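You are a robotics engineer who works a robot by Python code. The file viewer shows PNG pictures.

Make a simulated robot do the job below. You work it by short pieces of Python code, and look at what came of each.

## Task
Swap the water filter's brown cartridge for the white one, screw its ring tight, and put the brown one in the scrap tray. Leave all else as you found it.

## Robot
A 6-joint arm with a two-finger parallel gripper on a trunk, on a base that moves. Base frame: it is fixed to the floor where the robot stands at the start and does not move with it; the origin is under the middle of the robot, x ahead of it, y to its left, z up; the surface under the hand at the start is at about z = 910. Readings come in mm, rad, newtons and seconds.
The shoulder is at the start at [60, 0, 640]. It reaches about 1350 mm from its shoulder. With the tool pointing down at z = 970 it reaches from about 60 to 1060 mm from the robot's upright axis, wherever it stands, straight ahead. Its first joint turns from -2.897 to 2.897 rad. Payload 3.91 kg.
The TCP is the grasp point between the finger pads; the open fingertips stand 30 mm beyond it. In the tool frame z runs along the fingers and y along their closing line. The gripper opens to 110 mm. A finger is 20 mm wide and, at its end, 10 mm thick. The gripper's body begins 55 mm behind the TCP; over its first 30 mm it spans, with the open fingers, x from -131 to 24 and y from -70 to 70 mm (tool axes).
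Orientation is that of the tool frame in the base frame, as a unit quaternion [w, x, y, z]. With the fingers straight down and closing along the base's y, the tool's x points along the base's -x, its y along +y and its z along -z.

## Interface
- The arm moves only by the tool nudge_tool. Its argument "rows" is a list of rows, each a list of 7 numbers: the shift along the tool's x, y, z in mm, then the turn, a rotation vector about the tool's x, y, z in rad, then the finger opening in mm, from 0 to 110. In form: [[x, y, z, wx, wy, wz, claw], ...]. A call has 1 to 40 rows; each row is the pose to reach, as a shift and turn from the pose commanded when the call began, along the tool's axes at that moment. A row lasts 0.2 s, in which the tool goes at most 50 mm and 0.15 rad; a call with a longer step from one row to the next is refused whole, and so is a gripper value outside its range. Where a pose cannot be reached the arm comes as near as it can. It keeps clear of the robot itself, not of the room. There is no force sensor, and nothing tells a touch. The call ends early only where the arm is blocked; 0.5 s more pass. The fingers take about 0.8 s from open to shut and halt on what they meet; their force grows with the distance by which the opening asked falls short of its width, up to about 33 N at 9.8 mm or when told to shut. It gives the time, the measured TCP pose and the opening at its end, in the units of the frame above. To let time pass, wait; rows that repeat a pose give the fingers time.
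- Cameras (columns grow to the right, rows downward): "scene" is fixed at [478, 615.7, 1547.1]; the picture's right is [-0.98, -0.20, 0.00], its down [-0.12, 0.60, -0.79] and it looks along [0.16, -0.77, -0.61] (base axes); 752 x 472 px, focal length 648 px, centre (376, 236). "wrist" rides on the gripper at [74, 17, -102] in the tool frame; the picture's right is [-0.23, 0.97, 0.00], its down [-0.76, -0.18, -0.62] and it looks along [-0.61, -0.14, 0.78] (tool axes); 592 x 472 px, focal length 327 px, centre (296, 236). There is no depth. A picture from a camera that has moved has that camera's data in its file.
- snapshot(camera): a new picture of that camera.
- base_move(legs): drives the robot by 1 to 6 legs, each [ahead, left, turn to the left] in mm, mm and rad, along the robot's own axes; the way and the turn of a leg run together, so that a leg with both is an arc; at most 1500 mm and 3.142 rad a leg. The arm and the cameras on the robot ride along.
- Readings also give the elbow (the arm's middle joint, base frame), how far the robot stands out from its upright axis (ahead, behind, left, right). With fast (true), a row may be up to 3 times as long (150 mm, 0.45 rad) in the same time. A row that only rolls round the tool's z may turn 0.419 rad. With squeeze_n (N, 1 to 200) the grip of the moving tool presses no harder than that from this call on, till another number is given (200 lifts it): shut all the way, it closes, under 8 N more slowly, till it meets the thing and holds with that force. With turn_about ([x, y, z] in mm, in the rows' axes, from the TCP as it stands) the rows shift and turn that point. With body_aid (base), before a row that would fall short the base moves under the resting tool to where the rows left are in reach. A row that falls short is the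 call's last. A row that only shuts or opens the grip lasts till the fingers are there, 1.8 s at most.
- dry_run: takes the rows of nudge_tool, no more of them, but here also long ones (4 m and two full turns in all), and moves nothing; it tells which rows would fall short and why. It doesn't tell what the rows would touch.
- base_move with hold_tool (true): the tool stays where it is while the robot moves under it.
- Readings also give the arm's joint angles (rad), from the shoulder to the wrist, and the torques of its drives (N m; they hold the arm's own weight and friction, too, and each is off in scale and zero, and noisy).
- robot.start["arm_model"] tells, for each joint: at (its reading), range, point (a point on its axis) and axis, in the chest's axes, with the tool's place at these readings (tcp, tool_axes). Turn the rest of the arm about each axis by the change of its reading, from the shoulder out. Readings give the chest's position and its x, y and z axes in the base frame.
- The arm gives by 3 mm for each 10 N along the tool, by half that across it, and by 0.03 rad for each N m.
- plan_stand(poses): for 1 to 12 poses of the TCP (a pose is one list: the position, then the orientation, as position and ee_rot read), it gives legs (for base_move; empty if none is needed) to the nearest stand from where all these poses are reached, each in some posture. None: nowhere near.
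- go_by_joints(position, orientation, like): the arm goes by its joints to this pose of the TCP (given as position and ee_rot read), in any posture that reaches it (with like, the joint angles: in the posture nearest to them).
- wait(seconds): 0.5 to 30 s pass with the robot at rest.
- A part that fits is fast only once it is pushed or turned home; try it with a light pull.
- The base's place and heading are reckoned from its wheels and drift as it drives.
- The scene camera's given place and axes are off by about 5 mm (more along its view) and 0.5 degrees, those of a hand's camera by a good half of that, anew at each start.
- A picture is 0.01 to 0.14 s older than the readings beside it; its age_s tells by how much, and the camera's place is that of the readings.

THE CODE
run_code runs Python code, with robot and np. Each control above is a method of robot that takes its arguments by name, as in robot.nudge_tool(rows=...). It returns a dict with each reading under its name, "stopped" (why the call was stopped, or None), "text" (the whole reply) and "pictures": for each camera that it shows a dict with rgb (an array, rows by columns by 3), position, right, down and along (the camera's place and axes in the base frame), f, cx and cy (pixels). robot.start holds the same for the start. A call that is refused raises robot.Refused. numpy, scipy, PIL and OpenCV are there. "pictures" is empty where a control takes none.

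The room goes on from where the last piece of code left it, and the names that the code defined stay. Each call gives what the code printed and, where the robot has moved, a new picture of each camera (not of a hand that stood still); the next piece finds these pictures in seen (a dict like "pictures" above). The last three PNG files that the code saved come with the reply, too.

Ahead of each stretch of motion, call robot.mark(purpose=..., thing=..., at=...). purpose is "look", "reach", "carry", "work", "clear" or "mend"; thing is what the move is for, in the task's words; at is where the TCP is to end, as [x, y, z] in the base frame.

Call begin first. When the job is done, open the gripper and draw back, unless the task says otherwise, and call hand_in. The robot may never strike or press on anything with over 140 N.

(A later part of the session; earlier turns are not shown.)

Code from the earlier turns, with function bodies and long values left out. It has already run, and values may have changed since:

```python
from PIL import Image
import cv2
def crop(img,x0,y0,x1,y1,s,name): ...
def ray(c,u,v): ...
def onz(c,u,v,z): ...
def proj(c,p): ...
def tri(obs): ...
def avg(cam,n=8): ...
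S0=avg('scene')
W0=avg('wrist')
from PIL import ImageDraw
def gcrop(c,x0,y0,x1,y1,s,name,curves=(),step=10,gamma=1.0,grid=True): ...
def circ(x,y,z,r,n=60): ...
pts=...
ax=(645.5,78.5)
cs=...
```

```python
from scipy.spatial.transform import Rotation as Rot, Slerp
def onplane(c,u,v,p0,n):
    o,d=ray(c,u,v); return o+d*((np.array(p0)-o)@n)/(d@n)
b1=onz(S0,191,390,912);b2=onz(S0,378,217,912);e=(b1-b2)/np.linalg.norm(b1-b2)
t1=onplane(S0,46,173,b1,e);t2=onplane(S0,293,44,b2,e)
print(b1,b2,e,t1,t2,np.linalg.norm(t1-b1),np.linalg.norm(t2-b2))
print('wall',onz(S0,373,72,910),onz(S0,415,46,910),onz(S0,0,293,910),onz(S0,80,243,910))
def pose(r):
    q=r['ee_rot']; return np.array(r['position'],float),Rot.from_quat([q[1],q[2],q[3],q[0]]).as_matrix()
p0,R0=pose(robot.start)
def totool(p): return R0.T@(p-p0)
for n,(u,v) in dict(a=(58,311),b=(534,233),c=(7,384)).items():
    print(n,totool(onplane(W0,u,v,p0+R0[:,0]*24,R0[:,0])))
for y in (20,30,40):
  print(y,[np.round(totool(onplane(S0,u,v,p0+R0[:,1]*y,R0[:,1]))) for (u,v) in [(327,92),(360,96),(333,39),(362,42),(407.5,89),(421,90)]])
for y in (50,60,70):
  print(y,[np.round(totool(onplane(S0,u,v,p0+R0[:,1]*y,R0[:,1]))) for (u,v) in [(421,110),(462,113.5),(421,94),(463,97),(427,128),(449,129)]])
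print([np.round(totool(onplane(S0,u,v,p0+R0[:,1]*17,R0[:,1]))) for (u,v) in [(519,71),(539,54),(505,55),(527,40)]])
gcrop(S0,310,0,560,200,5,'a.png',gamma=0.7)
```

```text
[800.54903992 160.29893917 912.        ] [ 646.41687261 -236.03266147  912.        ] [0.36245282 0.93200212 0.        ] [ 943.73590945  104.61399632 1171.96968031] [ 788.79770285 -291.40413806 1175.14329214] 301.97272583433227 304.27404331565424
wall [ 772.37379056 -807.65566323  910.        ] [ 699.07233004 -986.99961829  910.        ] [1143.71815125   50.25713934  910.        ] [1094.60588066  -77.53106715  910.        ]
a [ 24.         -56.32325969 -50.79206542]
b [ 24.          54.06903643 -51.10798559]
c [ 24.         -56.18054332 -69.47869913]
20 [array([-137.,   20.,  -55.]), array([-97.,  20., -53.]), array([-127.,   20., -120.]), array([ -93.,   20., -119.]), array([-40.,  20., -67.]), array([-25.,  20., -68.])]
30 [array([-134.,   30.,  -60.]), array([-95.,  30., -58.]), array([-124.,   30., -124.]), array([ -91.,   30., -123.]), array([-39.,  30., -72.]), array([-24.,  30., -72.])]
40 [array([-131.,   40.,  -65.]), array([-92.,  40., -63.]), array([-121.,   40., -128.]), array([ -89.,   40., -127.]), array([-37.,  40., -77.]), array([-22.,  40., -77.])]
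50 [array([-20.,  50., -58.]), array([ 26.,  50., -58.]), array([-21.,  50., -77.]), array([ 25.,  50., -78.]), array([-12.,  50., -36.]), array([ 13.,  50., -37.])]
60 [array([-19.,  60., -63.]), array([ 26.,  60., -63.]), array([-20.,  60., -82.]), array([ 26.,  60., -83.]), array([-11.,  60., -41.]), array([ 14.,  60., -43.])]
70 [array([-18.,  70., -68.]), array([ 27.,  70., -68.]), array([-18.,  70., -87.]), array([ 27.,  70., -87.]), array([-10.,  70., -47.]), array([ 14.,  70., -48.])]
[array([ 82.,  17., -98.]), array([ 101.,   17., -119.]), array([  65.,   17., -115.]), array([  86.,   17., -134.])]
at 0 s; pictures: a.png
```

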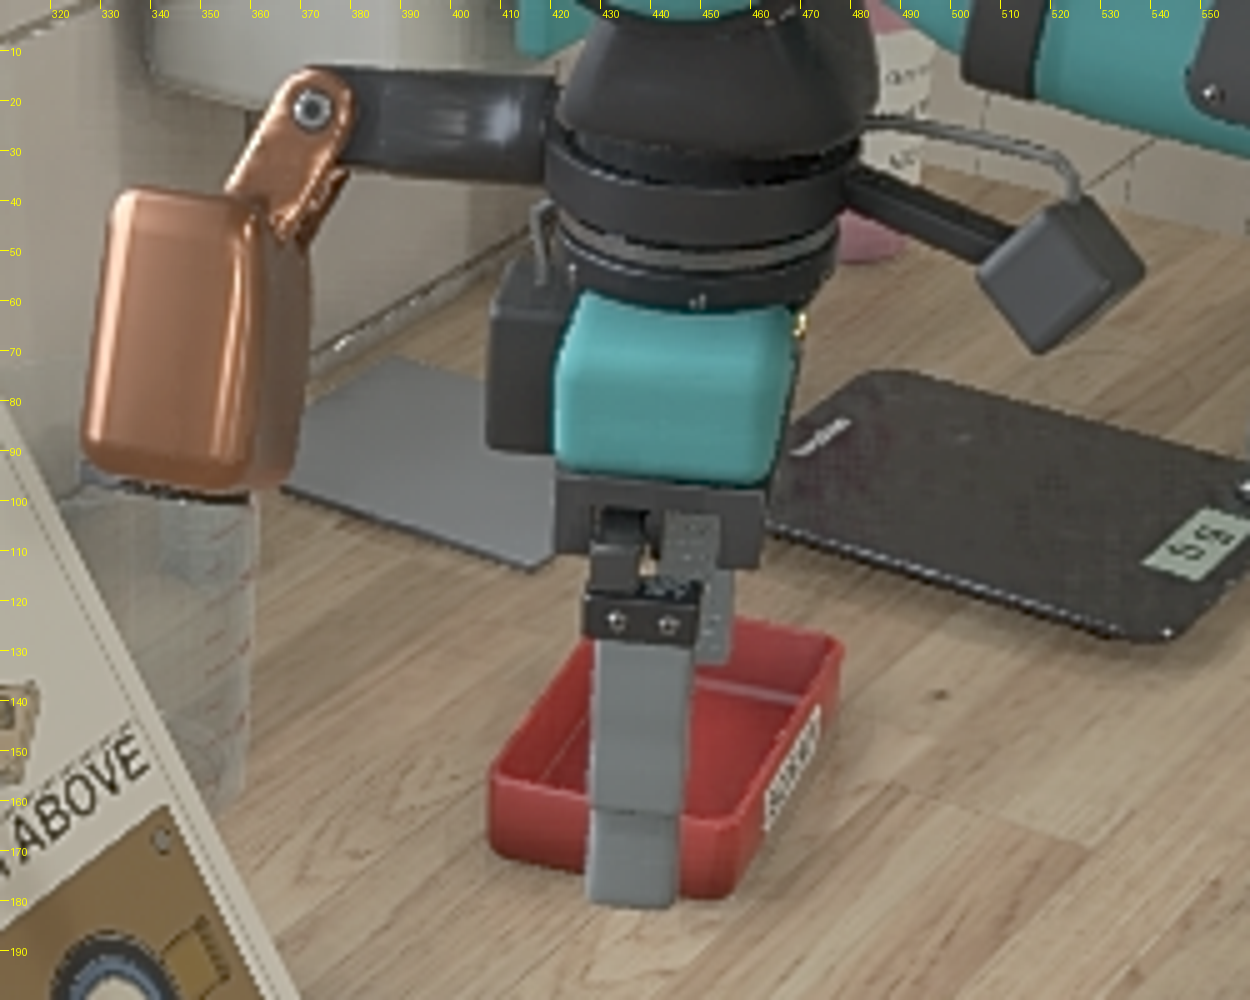

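```python
from scipy.optimize import least_squares
from scipy.interpolate import PchipInterpolator
D=np.deg2rad
def RT(phi,th):
    phi,th=D(phi),D(th)
    z=np.array([np.sin(th)*np.cos(phi),np.sin(th)*np.sin(phi),-np.cos(th)]);y=np.array([-np.sin(phi),np.cos(phi),0.])
    return np.stack([np.cross(y,z),y,z],1)
am=robot.start['arm_model'];CH=np.array(robot.start['chest position']);CA=np.array(robot.start['chest axes']).T
def fk(q):
    p=np.array(am['tcp']);R=np.array(am['tool_axes']).T
    for i in (6,5,4,3,1,0):
        a=np.array(am['axis'][i]);a=a/np.linalg.norm(a);Q=Rot.from_rotvec(a*(q[i]-am['at'][i])).as_matrix();o=np.array(am['point'][i])
        p=o+Q@(p-o);R=Q@R
    return CH+CA@p,CA@R
def ik(p,R,q0):
    idx=[0,1,3,4,5,6]
    def f(x):
        q=np.zeros(7);q[idx]=x;pp,RR=fk(q);return np.r_[pp-p,200*Rot.from_matrix(RR@R.T).as_rotvec()]
    s=least_squares(f,np.array(q0)[idx]);q=np.zeros(7);q[idx]=s.x;return q
print(fk(am['at']))
AX=np.array([646.,78.])
def Gpose(G,phi,th,s=20):
    R=RT(phi,th);return np.array(G,float)-s*R[:,2],R
for rng in (range(0,-131,-15),range(0,131,15)):
    q=am['at']
    for ph in rng:
        q=ik(*Gpose([*AX,965],ph,45),q);print(ph,np.round(q,2))
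```

```text
(array([ 537.23916,  -92.60356, 1157.03986]), array([[-1.00000748e+00, -6.60000000e-07,  1.20000000e-03],
       [ 6.80000000e-07,  1.00000006e+00, -1.00000000e-04],
       [-1.20000000e-03, -1.00000000e-04, -1.00000754e+00]]))
0 [-0.18 -0.26  0.    2.1  -0.26  0.54  0.35]
-15 [-0.27 -0.23  0.    2.08 -0.61  0.68  0.89]
-30 [-0.34 -0.19  0.    2.04 -0.77  0.88  1.25]
-45 [-0.39 -0.12  0.    1.98 -0.83  1.09  1.5 ]
-60 [-0.41 -0.06  0.    1.92 -0.82  1.29  1.7 ]
-75 [-0.4   0.01  0.    1.84 -0.78  1.47  1.87]
-90 [-0.39  0.08  0.    1.77 -0.72  1.64  2.04]
-105 [-0.36  0.14  0.    1.7  -0.63  1.78  2.21]
-120 [-0.32  0.19  0.    1.63 -0.53  1.91  2.38]
0 [-0.18 -0.26  0.    2.1  -0.26  0.54  0.35]
15 [-0.09 -0.26  0.    2.1   0.24  0.54 -0.33]
30 [ 0.   -0.23  0.    2.08  0.6   0.67 -0.88]
45 [ 0.07 -0.19  0.    2.04  0.77  0.87 -1.24]
60 [ 0.12 -0.13  0.    1.99  0.83  1.08 -1.49]
75 [ 0.14 -0.06  0.    1.92  0.82  1.28 -1.69]
90 [ 0.14  0.01  0.    1.85  0.78  1.46 -1.87]
105 [ 0.12  0.08  0.    1.77  0.72  1.63 -2.03]
120 [ 0.09  0.14  0.    1.7   0.63  1.78 -2.2 ]
at 0 s; pictures: none, as the robot has not moved
```

```python
cmd={'p':p0.copy(),'R':R0.copy(),'w':110.}
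last={'r':robot.start}
def box(x0,x1,y0,y1,z0,z1,st=5):
    g=[np.linspace(a,b,max(2,int(abs(b-a)/st)+1)) for a,b in((x0,x1),(y0,y1),(z0,z1))]
    X=np.stack(np.meshgrid(*g,indexing='ij'),-1);m=np.ones(X.shape[:3],bool);m[1:-1,1:-1,1:-1]=False;return X[m]
BODY=np.vstack([box(-24,24,-58,58,-75,-55),box(-27,27,-58,58,-115,-75),box(-42,-24,-30,30,-115,-68),box(-133,-90,-42,42,-130,-57),box(-100,-30,-15,15,-170,-130),box(62,103,-2,36,-136,-96),box(-38,38,-38,38,-170,-115),box(-50,50,-55,55,-255,-170,10)])
def handpts(p,R,w,fingers=True):
    F=[BODY]
    if fingers:
        for s in(-1,1): F+= [box(-10,10,s*w/2,s*(w/2+10),0,30),box(-11,11,s*w/2,s*(w/2+16),-55,0)]
    return p+np.vstack(F)@R.T
bu=(t1-b1+t2-b2)/2;BL=np.linalg.norm(bu);bu/=BL;bn=np.cross(e,bu);BW=np.linalg.norm(b1-b2)
def d_board(X):
    q=X-b2;a=q@e;b=q@bu;c=q@bn
    return np.sqrt((a-np.clip(a,0,BW))**2+(b-np.clip(b,0,BL))**2+c**2).min()
def d_cyl(X,c,r,z0,z1):
    dr=np.hypot(X[:,0]-c[0],X[:,1]-c[1])-r;dz=np.maximum(z0-X[:,2],X[:,2]-z1)
    return (np.hypot(np.maximum(dr,0),np.maximum(dz,0))+np.minimum(np.maximum(dr,dz),0)).min()
obst={'bowl':(AX,20,976,1065),'head':(AX,29.5,910,949),'jug':((755,-450),50,910,1040)}
def clear(path):
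    out={}
    for p,R,w in path:
        X=handpts(p,R,w)
        d={'board':d_board(X),'top':X[:,2].min()-910};d.update({k:d_cyl(X,*v) for k,v in obst.items()})
        for k in d: out[k]=round(min(out.get(k,1e9),d[k]),1)
    return out
def plan(wps,s=20,v=36,om=0.12,ramp=2.5,lin=False):
    # wps: [Gx,Gy,Gz,phi,theta,claw]; G lies s mm beyond the TCP
    W=np.array(wps,float);P=[Gpose(w[:3],w[3],w[4],s) for w in W]
    def cost(a,b): return max(np.linalg.norm(a[0]-b[0])/v,np.linalg.norm(Rot.from_matrix(a[1].T@b[1]).as_rotvec())/om,1e-6)
    t=np.r_[0,np.cumsum([max(np.linalg.norm(W[i+1,:3]-W[i,:3])/v,np.linalg.norm(D(W[i+1,3:5]-W[i,3:5]))/om,.3) for i in range(len(W)-1)])]
    tt=np.linspace(0,t[-1],600)
    Q=np.stack([np.interp(tt,t,W[:,k]) for k in range(6)],1) if lin else PchipInterpolator(t,W)(tt)
    PP=[Gpose(q[:3],q[3],q[4],s) for q in Q]
    c=np.r_[0,np.cumsum([cost(PP[i],PP[i+1]) for i in range(599)])];L=c[-1]
    n=int(np.ceil(L+ramp));k=np.arange(n)+.5
    sp=np.minimum(1,np.minimum(k,n-k)/max(ramp,1e-3));u=np.cumsum(sp)/sp.sum()*L
    Qs=np.stack([np.interp(u,c,Q[:,j]) for j in range(6)],1)
    return [(*Gpose(q[:3],q[3],q[4],s),q[5]) for q in Qs]
def torows(path):
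    return [[*(cmd['R'].T@(p-cmd['p'])),*Rot.from_matrix(cmd['R'].T@R).as_rotvec(),float(np.clip(w,0,110))] for p,R,w in path]
log=[]
def state(r=None):
    r=r or last['r'];p,R=pose(r)
    print('t',r['clock'],'p',p,'err(base)',np.round(p-cmd['p'],1),'rot err',np.round(Rot.from_matrix(R@cmd['R'].T).as_rotvec(),3),'w',r['gripper_width'],'stop',r['stopped'],'\n  q',r['joint angles'],'tq',r['joint torques'])
def run(path,**kw):
    for i in range(0,len(path),40):
        part=path[i:i+40]
        r=robot.nudge_tool(rows=[[float(x) for x in row] for row in torows(part)],**kw)
        cmd['p'],cmd['R'],cmd['w']=part[-1][0].copy(),part[-1][1].copy(),part[-1][2];last['r']=r;log.append(r)
        if r['stopped']: print(r['text']);break
    state(r);return r
def here(s=20):
    R=cmd['R'];G=cmd['p']+s*R[:,2];phi=np.arctan2(-R[0,1],R[1,1]);h=np.array([np.cos(phi),np.sin(phi),0])
    return [*G,np.rad2deg(phi),np.rad2deg(np.arctan2(R[:,2]@h,-R[2,2])),cmd['w']]
views=[(W0,robot.start)];sviews=[(S0,robot.start)]
def look(n=4):
    W=avg('wrist',n);S=avg('scene',n);views.append((W,last['r']));sviews.append((S,last['r']));return W,S
wp=[here(),[590,70,1095,-50,22,100],[655,128,1030,-105,42,90],[*AX,965,-110,45,80]]
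print(here(),clear(plan(wp)))
pa=plan(wp[:2]);print(len(pa),robot.dry_run(rows=torows(plan(wp)))['text'])
robot.mark(purpose='reach',thing='ring',at=list(Gpose([*AX,965],-110,45)[0]))
run(pa);W1,S1=look()
```

```text
[np.float64(539.06000004), np.float64(-92.2), np.float64(1134.60003999996), np.float64(-0.0), np.float64(-0.11459152082900123), 110.0] {'board': np.float64(75.1), 'top': np.float64(40.9), 'bowl': np.float64(12.5), 'head': np.float64(10.7), 'jug': np.float64(323.3)}
11 every row is in reach
t 3.5 p [ 584.7   76.1 1113.4] err(base) [-0.5  0.4 -0.1] rot err [-0.001  0.     0.002] w 99.7 stop None 
  q [-0.279, -0.168, 0.0, 1.688, -0.353, 1.466, 1.162] tq [-1.24, -16.34, 0.47, -21.94, -0.54, -0.07, -0.18]
at 4 s; pictures: scene, wrist
```

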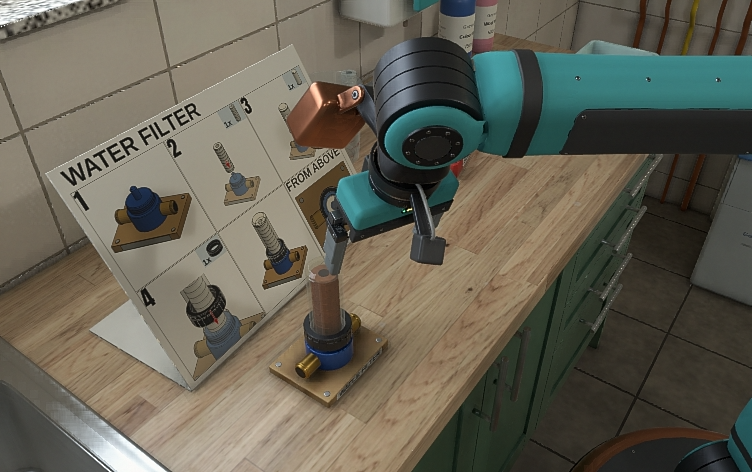

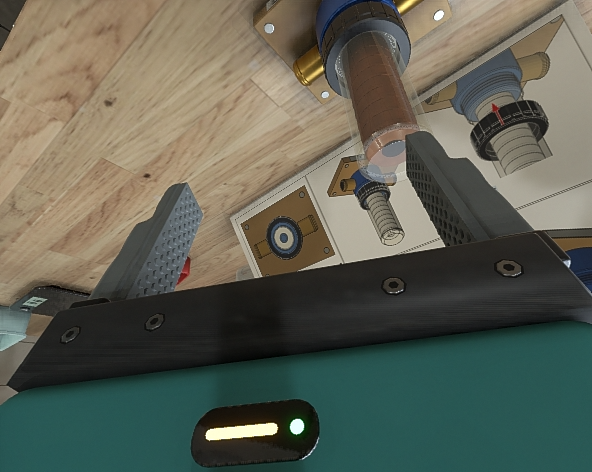

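```python
gcrop(W1,240,0,470,200,6,'a.png',gamma=0.8)
pb=plan([here(),[630,120,1075,-85,36,92],[*(AX+[14,40]),1010,-110,45,85]]);print(len(pb),clear(pb))
run(pb);W2,S2=look()
gcrop(W2,150,0,460,260,4.5,'b.png',gamma=0.8)
```

```text
12 {'board': np.float64(96.9), 'top': np.float64(85.9), 'bowl': np.float64(21.8), 'head': np.float64(55.7), 'jug': np.float64(433.4)}
t 6.7 p [ 662.6  132.8 1025.4] err(base) [-2.2  1.5  1.3] rot err [ 0.001 -0.003  0.001] w 85.1 stop None 
  q [-0.393, 0.183, 0.0, 1.548, -0.595, 1.932, 2.25] tq [-0.69, -36.46, 0.46, -21.21, -0.72, 0.76, -0.17]
at 7 s; pictures: scene, wrist, a.png, b.png
```

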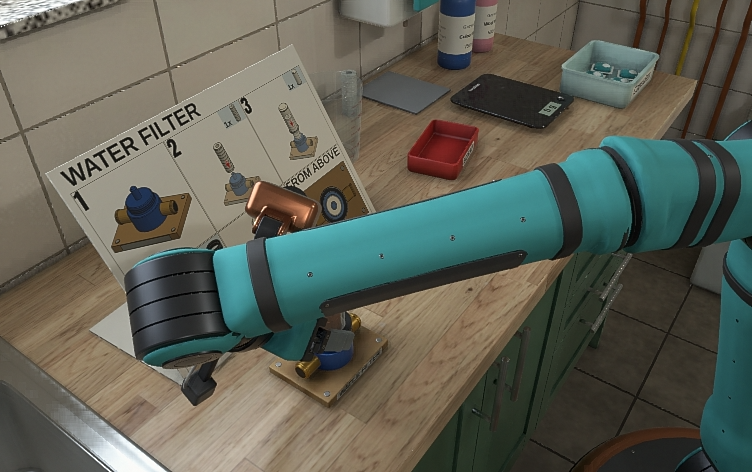

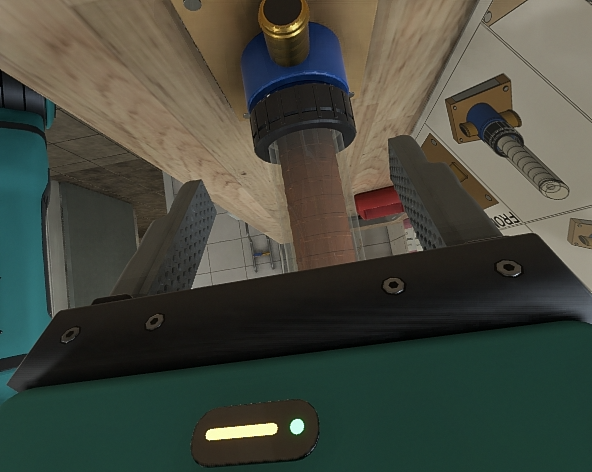

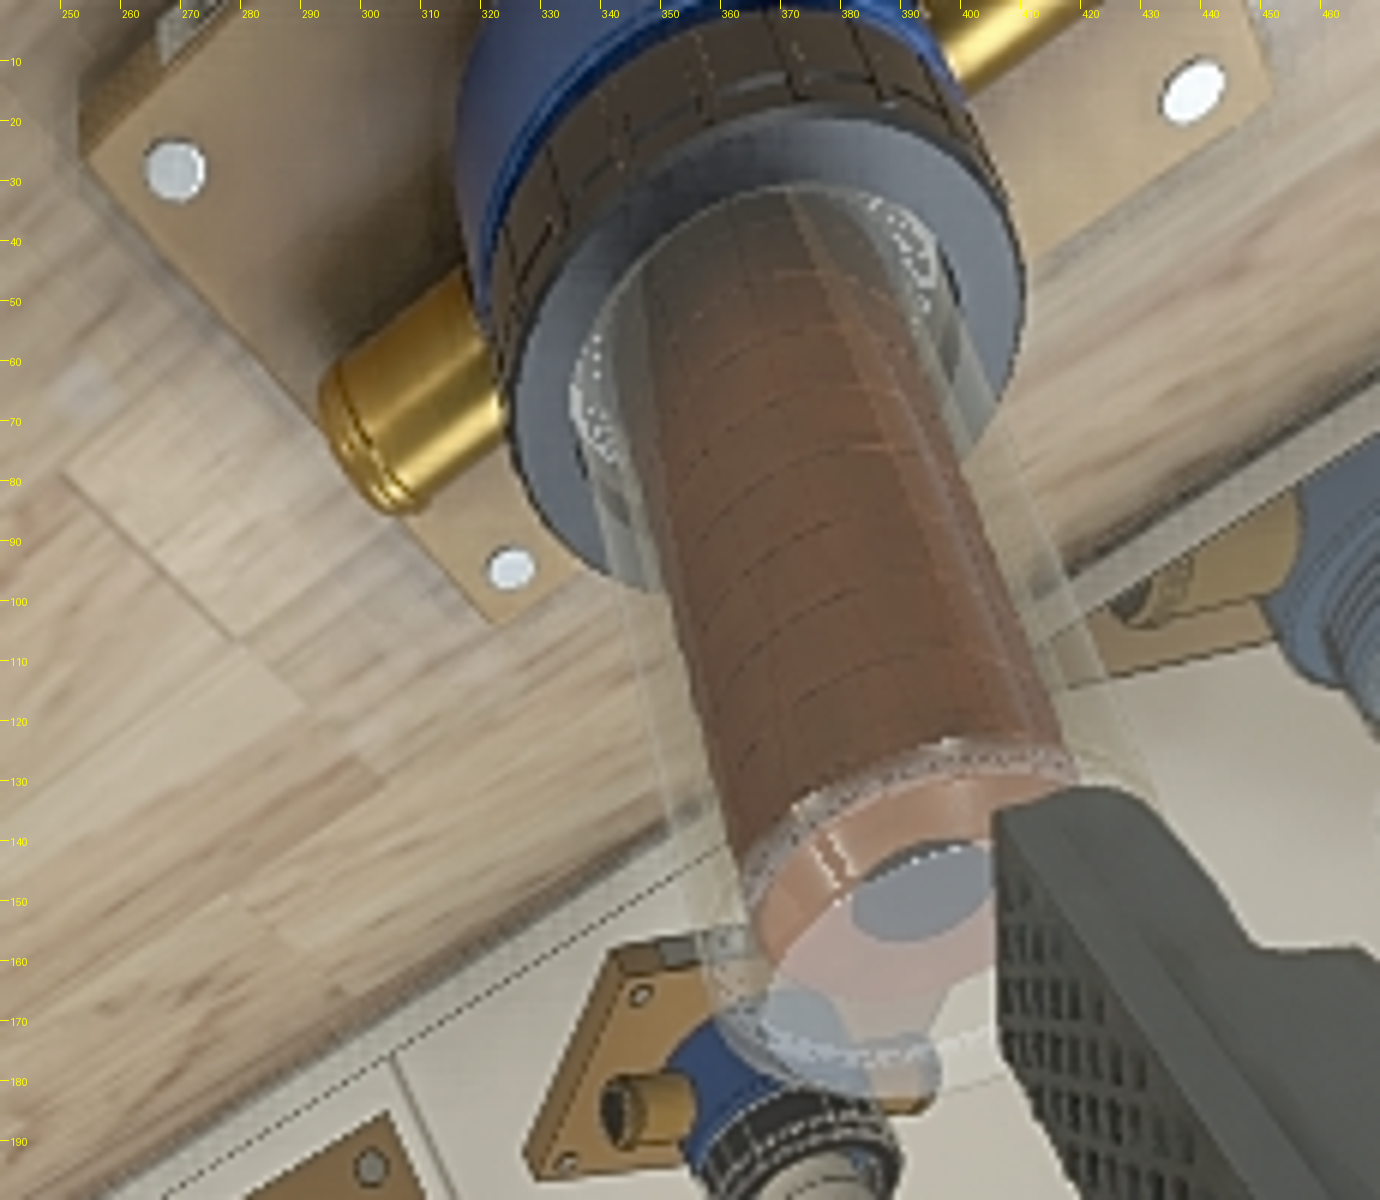

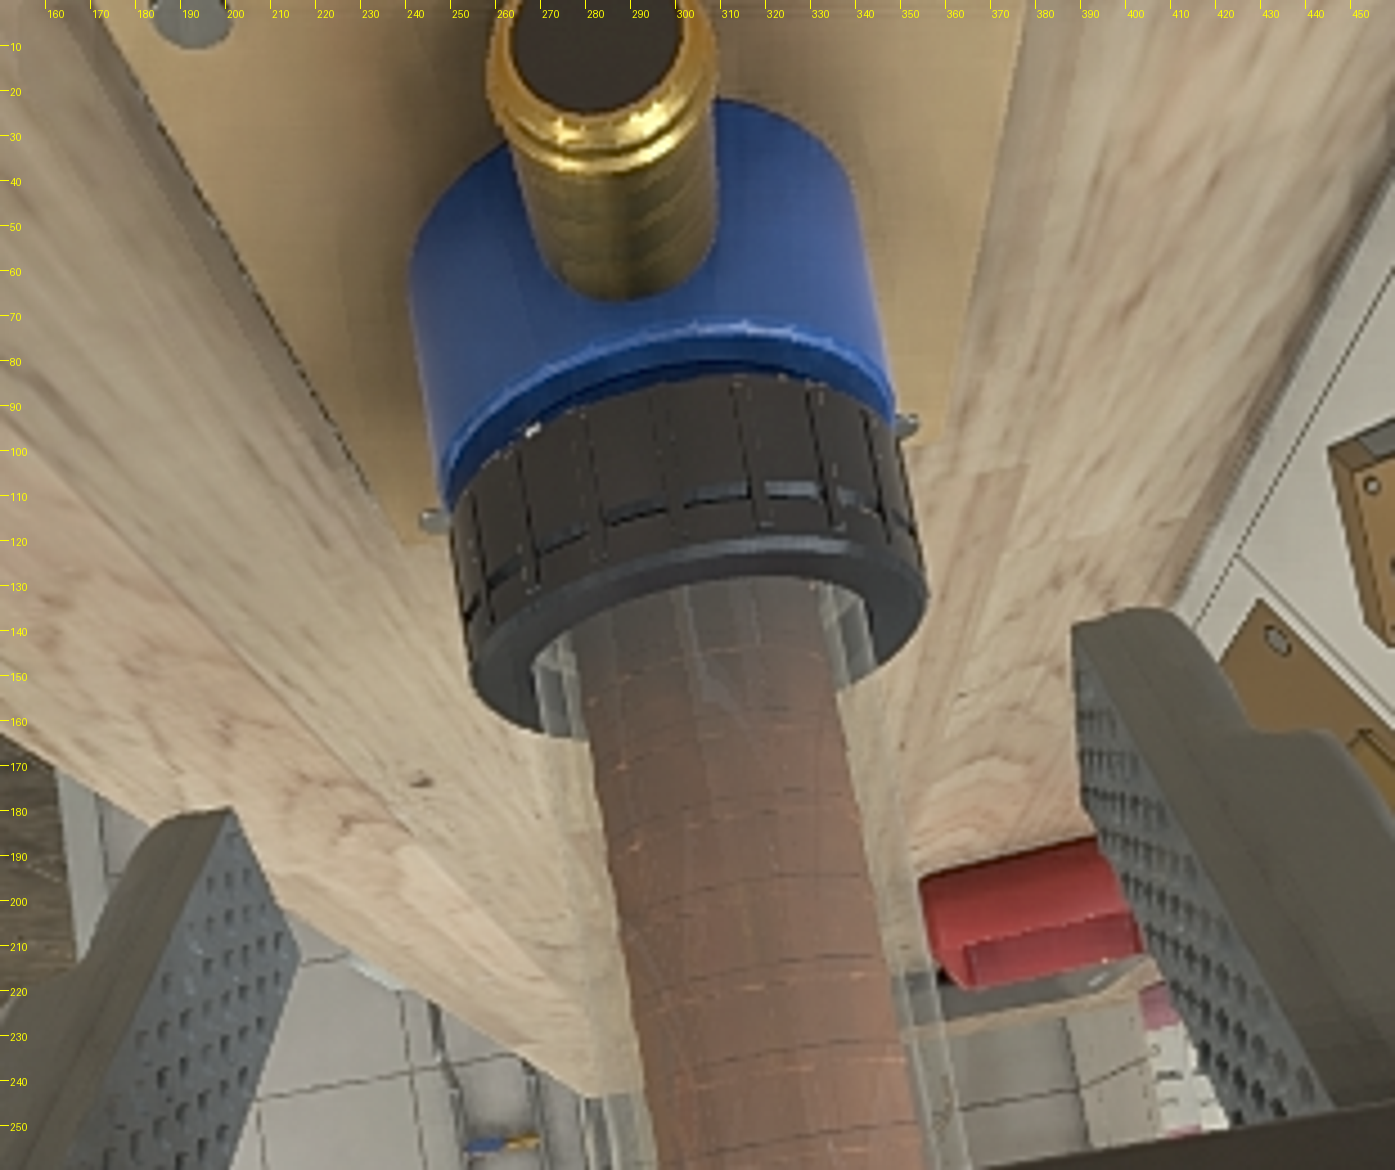

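```python
gcrop(W0,190,65,230,105,8,'t0.png');gcrop(W1,90,82,130,122,8,'t1.png');gcrop(W2,225,155,265,195,8,'t2.png');gcrop(S0,426,225,466,265,8,'t3.png')
gcrop(W0,400,120,440,180,8,'t4.png');gcrop(W1,170,170,220,230,8,'t5.png');gcrop(W1,390,120,430,180,8,'t6.png');gcrop(W2,175,0,215,30,8,'t7.png')
def mont(names,out,cols=4):
    I=[Image.open(n) for n in names];w=max(i.width for i in I);h=max(i.height for i in I)
    M=Image.new('RGB',(w*cols,h*((len(I)+cols-1)//cols)))
    for k,i in enumerate(I): M.paste(i,((k%cols)*w,(k//cols)*h))
    M.save(out)
    import os
    for n in names: os.remove(n)
mont([f't{i}.png' for i in range(8)],'a.png')
gcrop(S2,310,55,490,190,7,'b.png',gamma=0.8)
for W,r in views:
    p,R=pose(r);print(np.round(R.T@(W['position']-p),2),np.round(R.T@np.stack([W['right'],W['down'],W['along']],1),4).T.tolist())
```

```text
[  74.61   16.5  -103.05] [[-0.2263, 0.974, -0.0007], [-0.7607, -0.1771, -0.6245], [-0.6085, -0.141, 0.781]]
[  73.6    17.12 -102.28] [[-0.2293, 0.9733, 0.0007], [-0.7613, -0.1789, -0.6232], [-0.6065, -0.1435, 0.782]]
[  74.13   17.75 -102.31] [[-0.2266, 0.9741, -0.0017], [-0.7619, -0.1783, -0.6226], [-0.6068, -0.1398, 0.7825]]
at 7 s; pictures: a.png, b.png
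```

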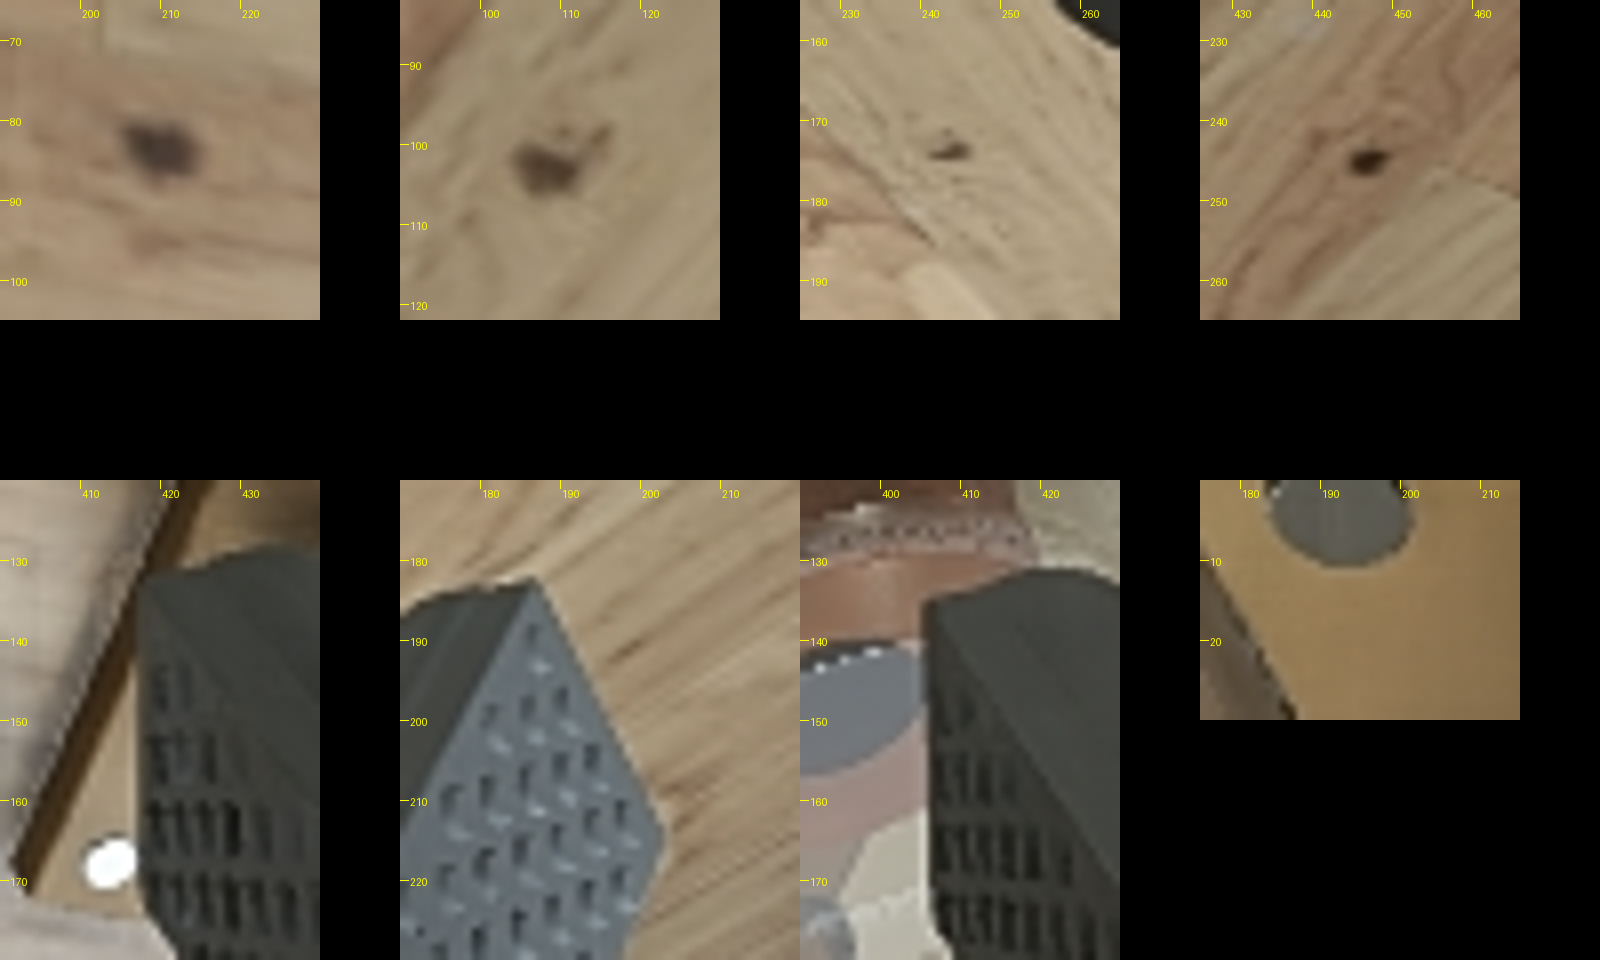

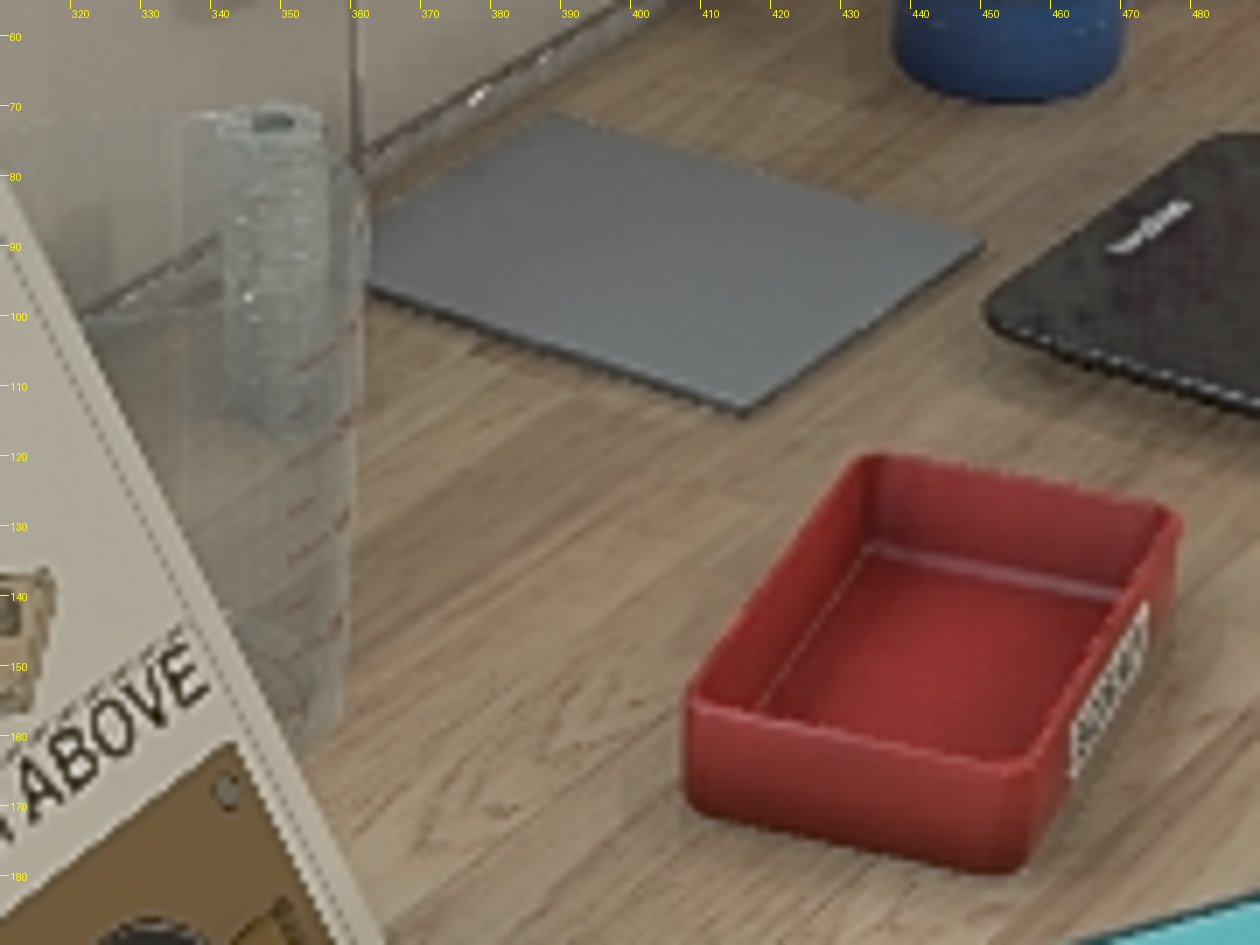

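```python
def fix(c,x):
    c=dict(c);M=np.stack([c['right'],c['down'],c['along']],1)
    U,_,Vt=np.linalg.svd(M);M=U@Vt
    c['position']=np.array(c['position'])+M@x[:3];M=M@Rot.from_rotvec(x[3:6]).as_matrix()
    c['right'],c['down'],c['along']=M.T;return c
Ms=[];Ps=[]
for W,r in views:
    p,R=pose(r);Ps.append(R.T@(W['position']-p));Ms.append(R.T@np.stack([W['right'],W['down'],W['along']],1))
Mm=Rot.from_matrix(Ms).mean().as_matrix();Pm=np.mean(Ps,0)
WT=dict(position=Pm,right=Mm[:,0],down=Mm[:,1],along=Mm[:,2],f=W0['f'],cx=296.,cy=236.)
OBS=[(W0,'w',dict(B=(541.5,118),C=(446,97.5),D=(413.9,167.8),top=(549.5,214.5),spot=(402,106),knot=(210,83.7))),
(W1,'w',dict(C=(269.2,28.5),D=(325.2,94.7),A=(438.8,15.2),top=(394.7,148.3),spot=(254,65),knot=(108.2,103.3))),
(W2,'w',dict(B=(192.6,4),C=(246.5,115.3),D=(350.7,94),knot=(243.7,173.7))),
(S0,'s',dict(A=(278.3,364.3),B=(327,393.8),C=(378.6,339.8),top=(323.8,272.8),spot=(382,324.5),knot=(447,245)))]
FING=[(110.2,-1,1,177,184.5),(110.2,-1,-1,194,216),(110.2,1,1,417.2,132.3),(110.2,1,-1,417.3,173),(99.7,-1,1,186.7,182),(99.7,-1,-1,203.2,215),(99.7,1,1,405.3,135.3),(99.7,1,-1,406,175),(85.1,-1,1,201.3,179.3),(85.1,-1,-1,216.5,211.5),(85.1,1,1,388.3,139),(85.1,1,-1,390.5,179)]
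# edge points of the ring's top (inner rim) and of the head
EDG=[(W1,'in',[(240+u/6,v/6) for u,v in [(570,400),(585,335),(640,255),(710,203),(790,185),(870,197),(930,240),(960,300),(578,460)]]),
(W2,'in',[(150+u/4.5,v/4.5) for u,v in [(531,675),(560,632),(640,595),(740,576),(820,581),(862,600),(872,630)]])]
def cdist(c,uv,C):
    q=proj(c,C);a=q;b=np.roll(q,-1,0);out=[]
    for p in np.array(uv):
        t=np.clip(((p-a)*(b-a)).sum(1)/((b-a)**2).sum(1),0,1);d=p-(a+t[:,None]*(b-a));i=np.argmin((d**2).sum(1));tv=(b-a)[i]/np.linalg.norm((b-a)[i]);out.append(d[i,0]*tv[1]-d[i,1]*tv[0])
    return np.array(out)
def unpack(x):
    xw,xs=x[:6],x[6:12];ax,ay,yaw,ha,hb,zs,ztop,zt,kx,ky,sx,sy,zr,ri,fw,fz,fy=x[12:29]
    u=np.array([np.cos(yaw),np.sin(yaw)]);v=np.array([-u[1],u[0]]);c=np.array([ax,ay])
    Pt=dict(A=[*(c+ha*u+hb*v),zs],B=[*(c-ha*u+hb*v),zs],C=[*(c-ha*u-hb*v),zs],D=[*(c+ha*u-hb*v),zs],top=[ax,ay,ztop],knot=[kx,ky,zt],spot=[sx,sy,zt])
    return xw,xs,Pt,(zr,ri,fw,fz,fy)
def res(x,verbose=False):
    xw,xs,Pt,(zr,ri,fw,fz,fy)=unpack(x);r=[]
    for i,(c,k,o) in enumerate(OBS):
        cc=fix(c,xw if k=='w' else xs)
        if k=='w': cc=fix(cc,x[29+6*i:35+6*i])
        for n,uv in o.items():
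            e_=proj(cc,Pt[n])-uv;r+=list(e_/(1.0 if n=='spot' else .5))
            if verbose: print(i,n,np.round(e_,1))
        for c2,kind,uv in EDG:
            if c2 is c:
                e_=cdist(cc,uv,circ(x[12],x[13],zr,ri,120));r+=list(e_/.7)
                if verbose: print(i,kind,np.round(e_,1))
    cc=fix(WT,xw)
    for w,sy,sx,u,v in FING:
        e_=proj(cc,[sx*fw,sy*(w/2+fy),fz])-(u,v);r+=list(e_/1.)
        if verbose: print('f',np.round(e_,1))
    r+=list(xw/[2,2,2,.004,.004,.004])+list(xs/[4,4,6,.007,.007,.007])+[(fw-10)/1,(fz-30)/1.5,fy/.7]
    r+=list(x[29:]/np.tile([.3,.3,.3,.001,.001,.001],(len(x)-29)//6))
    return np.array(r)
x0=np.r_[np.zeros(12),646,78,-.42,39,53,923,1056,910,520,-150,592,6,976,21,10,30,0,np.zeros(18)]
sol=least_squares(res,x0,x_scale='jac');res(sol.x,True);X=sol.x
sd=np.sqrt(np.diag(np.linalg.inv(sol.jac.T@sol.jac)))
np.set_printoptions(suppress=True,linewidth=170,precision=4)
print(X[:12]);print(np.round(X[12:29],2));print(np.round(sd[12:29],2),sol.cost)
```

```text
0 B [-7.8  2.3]
0 C [-3.5  8.4]
0 D [-0.9  7.3]
0 top [-1.5  2.4]
0 spot [-15.7   7.4]
0 knot [ 13.5 -26.3]
1 C [-2.  -5.2]
1 D [-3.  -2.8]
1 A [-2.5  0.1]
1 top [ 3.2 -1.4]
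1 spot [ -3.  -16.4]
1 knot [ 3.  28.3]
1 in [-1.9 -1.2 -0.1  0.5  2.1  2.9  1.7 -0.9 -2.9]
2 B [-2.9 -0.7]
2 C [-5.2  3.3]
2 D [-3.9  3.2]
2 knot [ 22.4 -10.9]
2 in [-1.  -1.9 -1.3 -0.4  0.8  1.4 -0. ]
3 A [-1.2  1.5]
3 B [ 4.6 -1.3]
3 C [-1.9 -8.1]
3 top [-4.   0.7]
3 spot [-7.6  1. ]
3 knot [4.7 7.6]
f [-1.   0.1]
f [-1.1  2. ]
f [0.8 0.2]
f [-0.9 -1.1]
f [0.3 0.3]
f [-0.1  0.9]
f [ 0.4 -0.1]
f [-0.9 -0.7]
f [ 1.1 -0.3]
f [0.8 1.5]
f [ 0.4 -0.2]
f [-1.  -1.5]
[-11.0924  -0.1599   2.6914  -0.0112   0.0665   0.0157 -29.9775 -33.0216  39.224   -0.0575   0.0363   0.0583]
[ 655.95   82.48   -0.39   38.63   51.45  928.6  1056.04  887.43  514.86 -150.79  610.73    4.63  977.78   20.97    9.66   32.91   -0.47]
[0.35 0.53 0.   0.19 0.22 0.76 0.78 1.16 0.75 0.74 0.75 0.79 0.72 0.18 0.16 1.11 0.39] 7486.687449342919
at 7 s; pictures: none, as the robot has not moved
```

```python
for c,k,o in OBS: print({n:np.round(onz(c,*o[n],910 if n in('knot','spot') else 922)[:2],1).tolist() for n in o if n!='top'})
def topview(c,x0=400,x1=800,y0=-350,y1=200,z=910,s=1.5):
    xs=np.arange(x1,x0,-1/s);ys=np.arange(y1,y0,-1/s);Xg,Yg=np.meshgrid(xs,ys,indexing='ij')
    Pw=np.stack([Xg,Yg,0*Xg+z],-1);uv=proj(c,Pw)-.5;uv[((Pw-c['position'])@c['along'])<1]=-10
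    return cv2.remap(c['rgb'],uv[...,0].astype('f4'),uv[...,1].astype('f4'),cv2.INTER_CUBIC)
T=[topview(c) for c in (W0,W1,W2,S0)]
Image.fromarray(np.vstack([np.hstack(T[:2]),np.hstack(T[2:])])).save('a.png')
```

```text
{'B': [632.2, 142.2], 'C': [589.4, 46.4], 'D': [659.8, 15.1], 'spot': [592.3, 7.0], 'knot': [527.3, -177.7]}
{'C': [593.7, 49.8], 'D': [663.3, 18.7], 'A': [705.8, 113.2], 'spot': [597.0, 11.2], 'knot': [489.1, -79.2]}
{'B': [637.6, 144.7], 'C': [595.9, 53.1], 'D': [666.6, 21.6], 'knot': [495.6, -73.3]}
{'A': [705.1, 108.3], 'B': [633.6, 140.6], 'C': [590.1, 42.8], 'spot': [593.2, 3.3], 'knot': [526.0, -187.0]}
at 7 s; pictures: a.png
```

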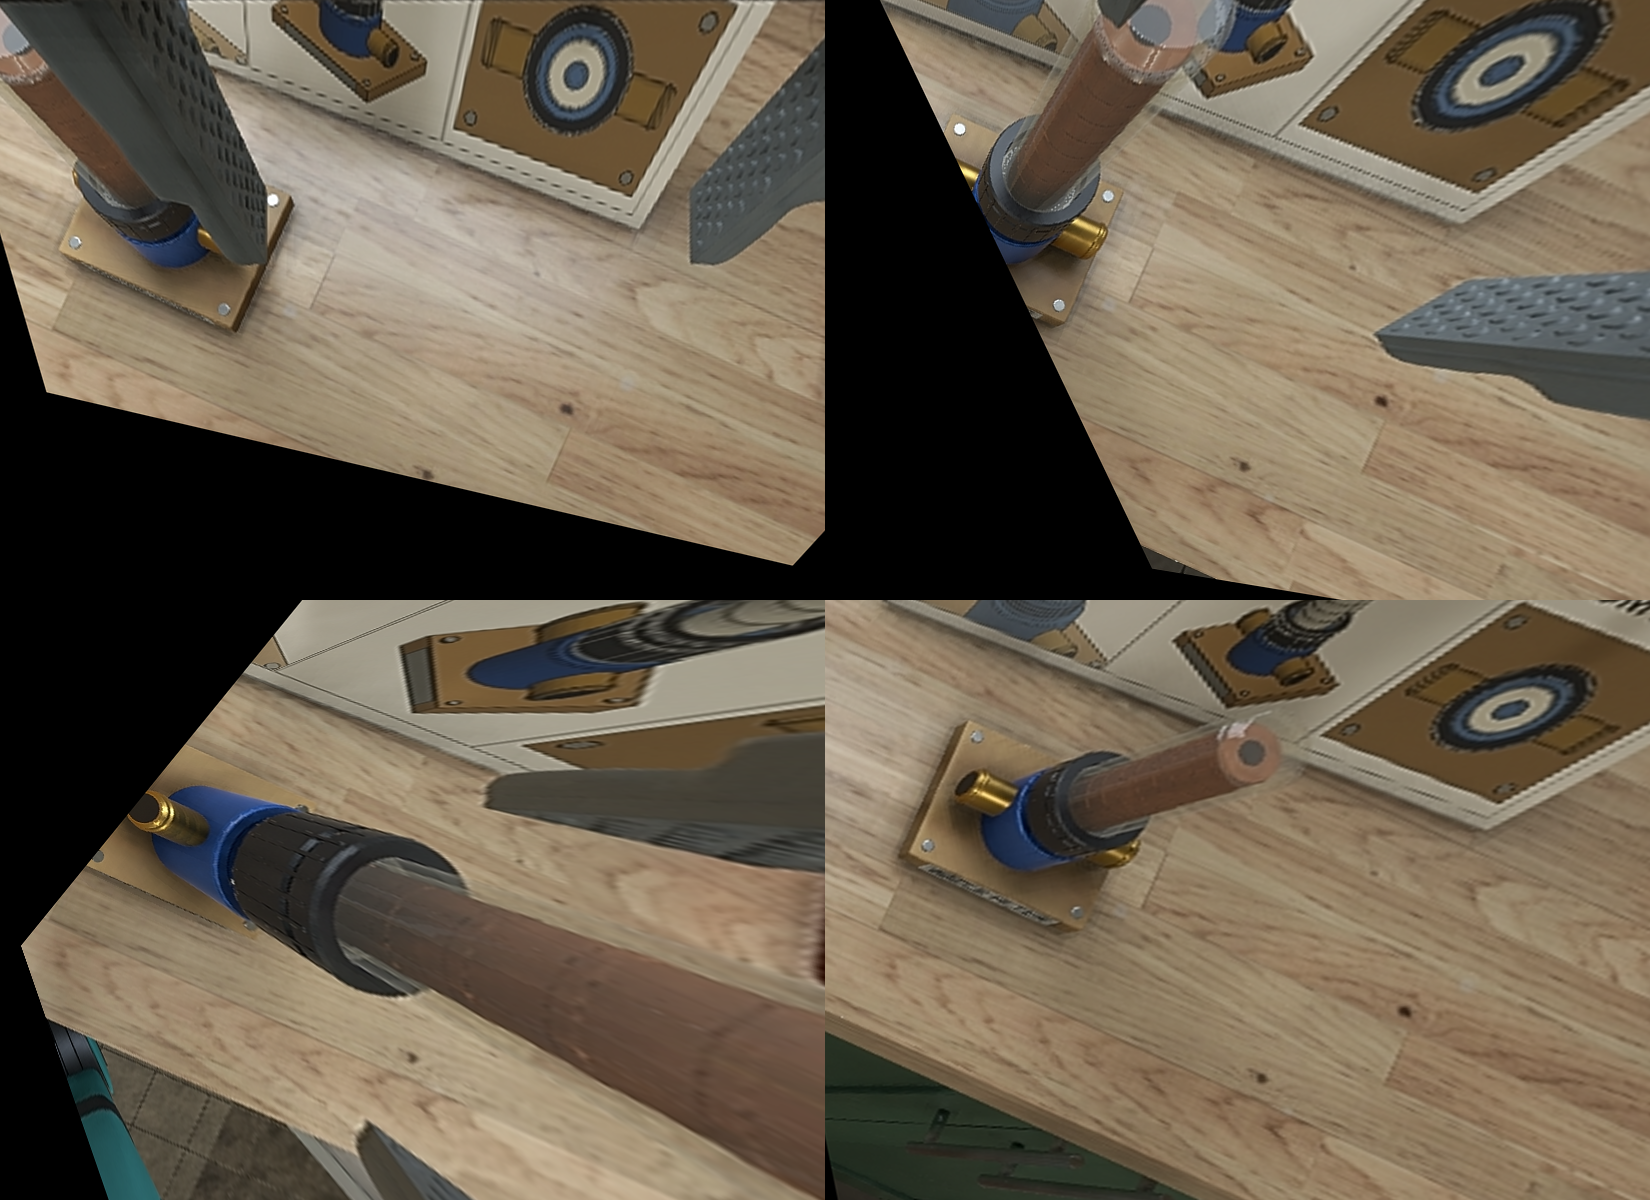

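```python
def blob(c,u,v,r=5,dark=True):
    g=c['rgb'].astype(float).mean(2)
    for it in range(3):
        x0,y0=max(0,int(u)-r),max(0,int(v)-r);p=g[y0:int(v)+r+1,x0:int(u)+r+1]
        w=(np.median(p)-p) if dark else (p-np.median(p));w=np.clip(w-0.4*w.max(),0,None)
        yy,xx=np.mgrid[:p.shape[0],:p.shape[1]];u=x0+.5+(w*xx).sum()/w.sum();v=y0+.5+(w*yy).sum()/w.sum()
    return (round(u,2),round(v,2))
def guess(c,tx,ty): return proj(c,[800-ty/1.5,200-tx/1.5,910])
OBS[0][2]['k2']=blob(W0,*guess(W0,427,474));OBS[0][2]['knot']=blob(W0,210,83.7,7)
OBS[1][2]['k2']=blob(W1,108.2,103.3,6);OBS[1][2]['knot']=blob(W1,*guess(W1,1381-825,400),6)
OBS[2][2]['k2']=OBS[2][2].pop('knot')
OBS[3][2]['k2']=blob(S0,*guess(S0,1262-825,478))
print([o for c,k,o in OBS])
_un=unpack
def unpack(x):
    xw,xs,Pt,o=_un(x);Pt['k2']=[x[-2],x[-1],Pt['knot'][2]];return xw,xs,Pt,o
def res(x,verbose=False):
    xw,xs,Pt,(zr,ri,fw,fz,fy)=unpack(x);r=[]
    for i,(c,k,o) in enumerate(OBS):
        cc=fix(c,xw if k=='w' else xs)
        if k=='w': cc=fix(cc,x[29+6*i:35+6*i])
        for n,uv in o.items():
            e_=proj(cc,Pt[n])-uv;r+=list(e_/(1.0 if n=='spot' else .5))
            if verbose: print(i,n,np.round(e_,1),end='; ')
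        for c2,kind,uv in EDG:
            if c2 is c:
                e_=cdist(cc,uv,circ(x[12],x[13],zr,ri,120));r+=list(e_/.7)
                if verbose: print(i,kind,np.round(e_,1))
    cc=fix(WT,xw)
    for w,sy,sx,u,v in FING:
        e_=proj(cc,[sx*fw,sy*(w/2+fy),fz])-(u,v);r+=list(e_/1.)
        if verbose: print('f',np.round(e_,1),end='; ')
    r+=list(xw/[2,2,2,.004,.004,.004])+list(xs/[4,4,6,.007,.007,.007])+[(fw-10)/1,(fz-30)/1.5,fy/.7]
    r+=list(x[29:-2]/np.tile([.3,.3,.3,.001,.001,.001],(len(x)-31)//6))
    return np.array(r)
x0=np.r_[np.zeros(12),646,78,-.42,39,53,923,1056,910,527,-177,592,6,976,21,10,30,0,np.zeros(24),490,-79]
sol=least_squares(res,x0,x_scale='jac');res(sol.x,True);X=sol.x
sd=np.sqrt(np.diag(np.linalg.inv(sol.jac.T@sol.jac)))
print();print(X[:12]);print(np.round(X[12:29],2));print(np.round(sd[12:29],2),sol.cost)
```

```text
[{'B': (541.5, 118), 'C': (446, 97.5), 'D': (413.9, 167.8), 'top': (549.5, 214.5), 'spot': (402, 106), 'knot': (np.float64(210.0), np.float64(83.73)), 'k2': (np.float64(291.1), np.float64(5.39))}, {'C': (269.2, 28.5), 'D': (325.2, 94.7), 'A': (438.8, 15.2), 'top': (394.7, 148.3), 'spot': (254, 65), 'knot': (np.float64(146.95), np.float64(175.89)), 'k2': (np.float64(108.6), np.float64(103.29))}, {'B': (192.6, 4), 'C': (246.5, 115.3), 'D': (350.7, 94), 'k2': (243.7, 173.7)}, {'A': (278.3, 364.3), 'B': (327, 393.8), 'C': (378.6, 339.8), 'top': (323.8, 272.8), 'spot': (382, 324.5), 'knot': (447, 245), 'k2': (np.float64(470.18), np.float64(289.59))}]
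0 B [-0.1 -0.4]; 0 C [ 0.7 -0. ]; 0 D [0.4 0.2]; 0 top [-0.9  0.1]; 0 spot [-0.2  0.3]; 0 knot [0.2 0.1]; 0 k2 [0.  0.2]; 1 C [-0.5 -0.5]; 1 D [0.5 0.1]; 1 A [-0.3 -0.1]; 1 top [-0.6  0.5]; 1 spot [-0.3 -0.2]; 1 knot [-0.3  0.3]; 1 k2 [-0.5 -0.1]; 1 in [-0.3 -0.5 -0.5 -0.7  0.3  0.8  0.7 -0.1 -0.1]
2 B [-0.4 -0.4]; 2 C [1.4 0.2]; 2 D [-0.8  0.7]; 2 k2 [ 0.3 -0.1]; 2 in [ 0.  -0.5 -0.1  0.1  0.3  0.3 -0.2]
3 A [-0.1 -0.1]; 3 B [ 0.4 -0.1]; 3 C [0.1 0.1]; 3 top [-0.1 -0.2]; 3 spot [-0.2  0.3]; 3 knot [-0.1  0.1]; 3 k2 [-0.2  0.2]; f [-0.1 -0. ]; f [-0.1  1. ]; f [0.4 0.1]; f [ 0.4 -0.6]; f [0.4 0.3]; f [0.3 0.1]; f [-0.3 -0.2]; f [ 0.1 -0.3]; f [ 0.2 -0.1]; f [0.5 0.9]; f [-0.6 -0.2]; f [-0.4 -1.1]; 
[ 0.6616  3.9528 -2.7853 -0.0008 -0.0023 -0.0012  0.3455 -1.1189  6.0042 -0.0057 -0.0048  0.0017]
[ 650.13   79.96   -0.42   39.16   52.49  922.41 1055.85  908.48  530.51 -180.04  596.81    7.53  976.42   22.02    9.71   29.47    0.57]
[0.34 0.52 0.   0.19 0.22 0.75 0.77 0.99 0.73 0.79 0.72 0.76 0.7  0.18 0.16 1.08 0.38] 28.858072405869912
at 7 s; pictures: none, as the robot has not moved
```

```python
XW,XS=X[:6].copy(),X[6:12].copy();AX=X[12:14].copy()
obst['bowl']=(AX,20,976,1065);obst['head']=(AX,29.8,910,949)
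def cw(c): return fix(c,XW)
def cs_(c): return fix(c,XS)
cs=[(circ(*AX,921,29.7),(255,0,0)),(circ(*AX,948,29.7),(255,0,0)),(circ(*AX,953.5,28.7),(0,255,0)),(circ(*AX,976,28.7),(0,255,0)),(circ(*AX,1056,15),(255,255,0)),(circ(*AX,1064,19.5),(0,255,255))]
gcrop(fix(cw(W2),X[41:47]),220,0,380,190,7,'a.png',gamma=0.7,curves=cs)
gcrop(fix(cw(W1),X[35:41]),290,0,450,200,6.5,'b.png',gamma=0.7,curves=cs)
```

```text
at 7 s; pictures: a.png, b.png
```

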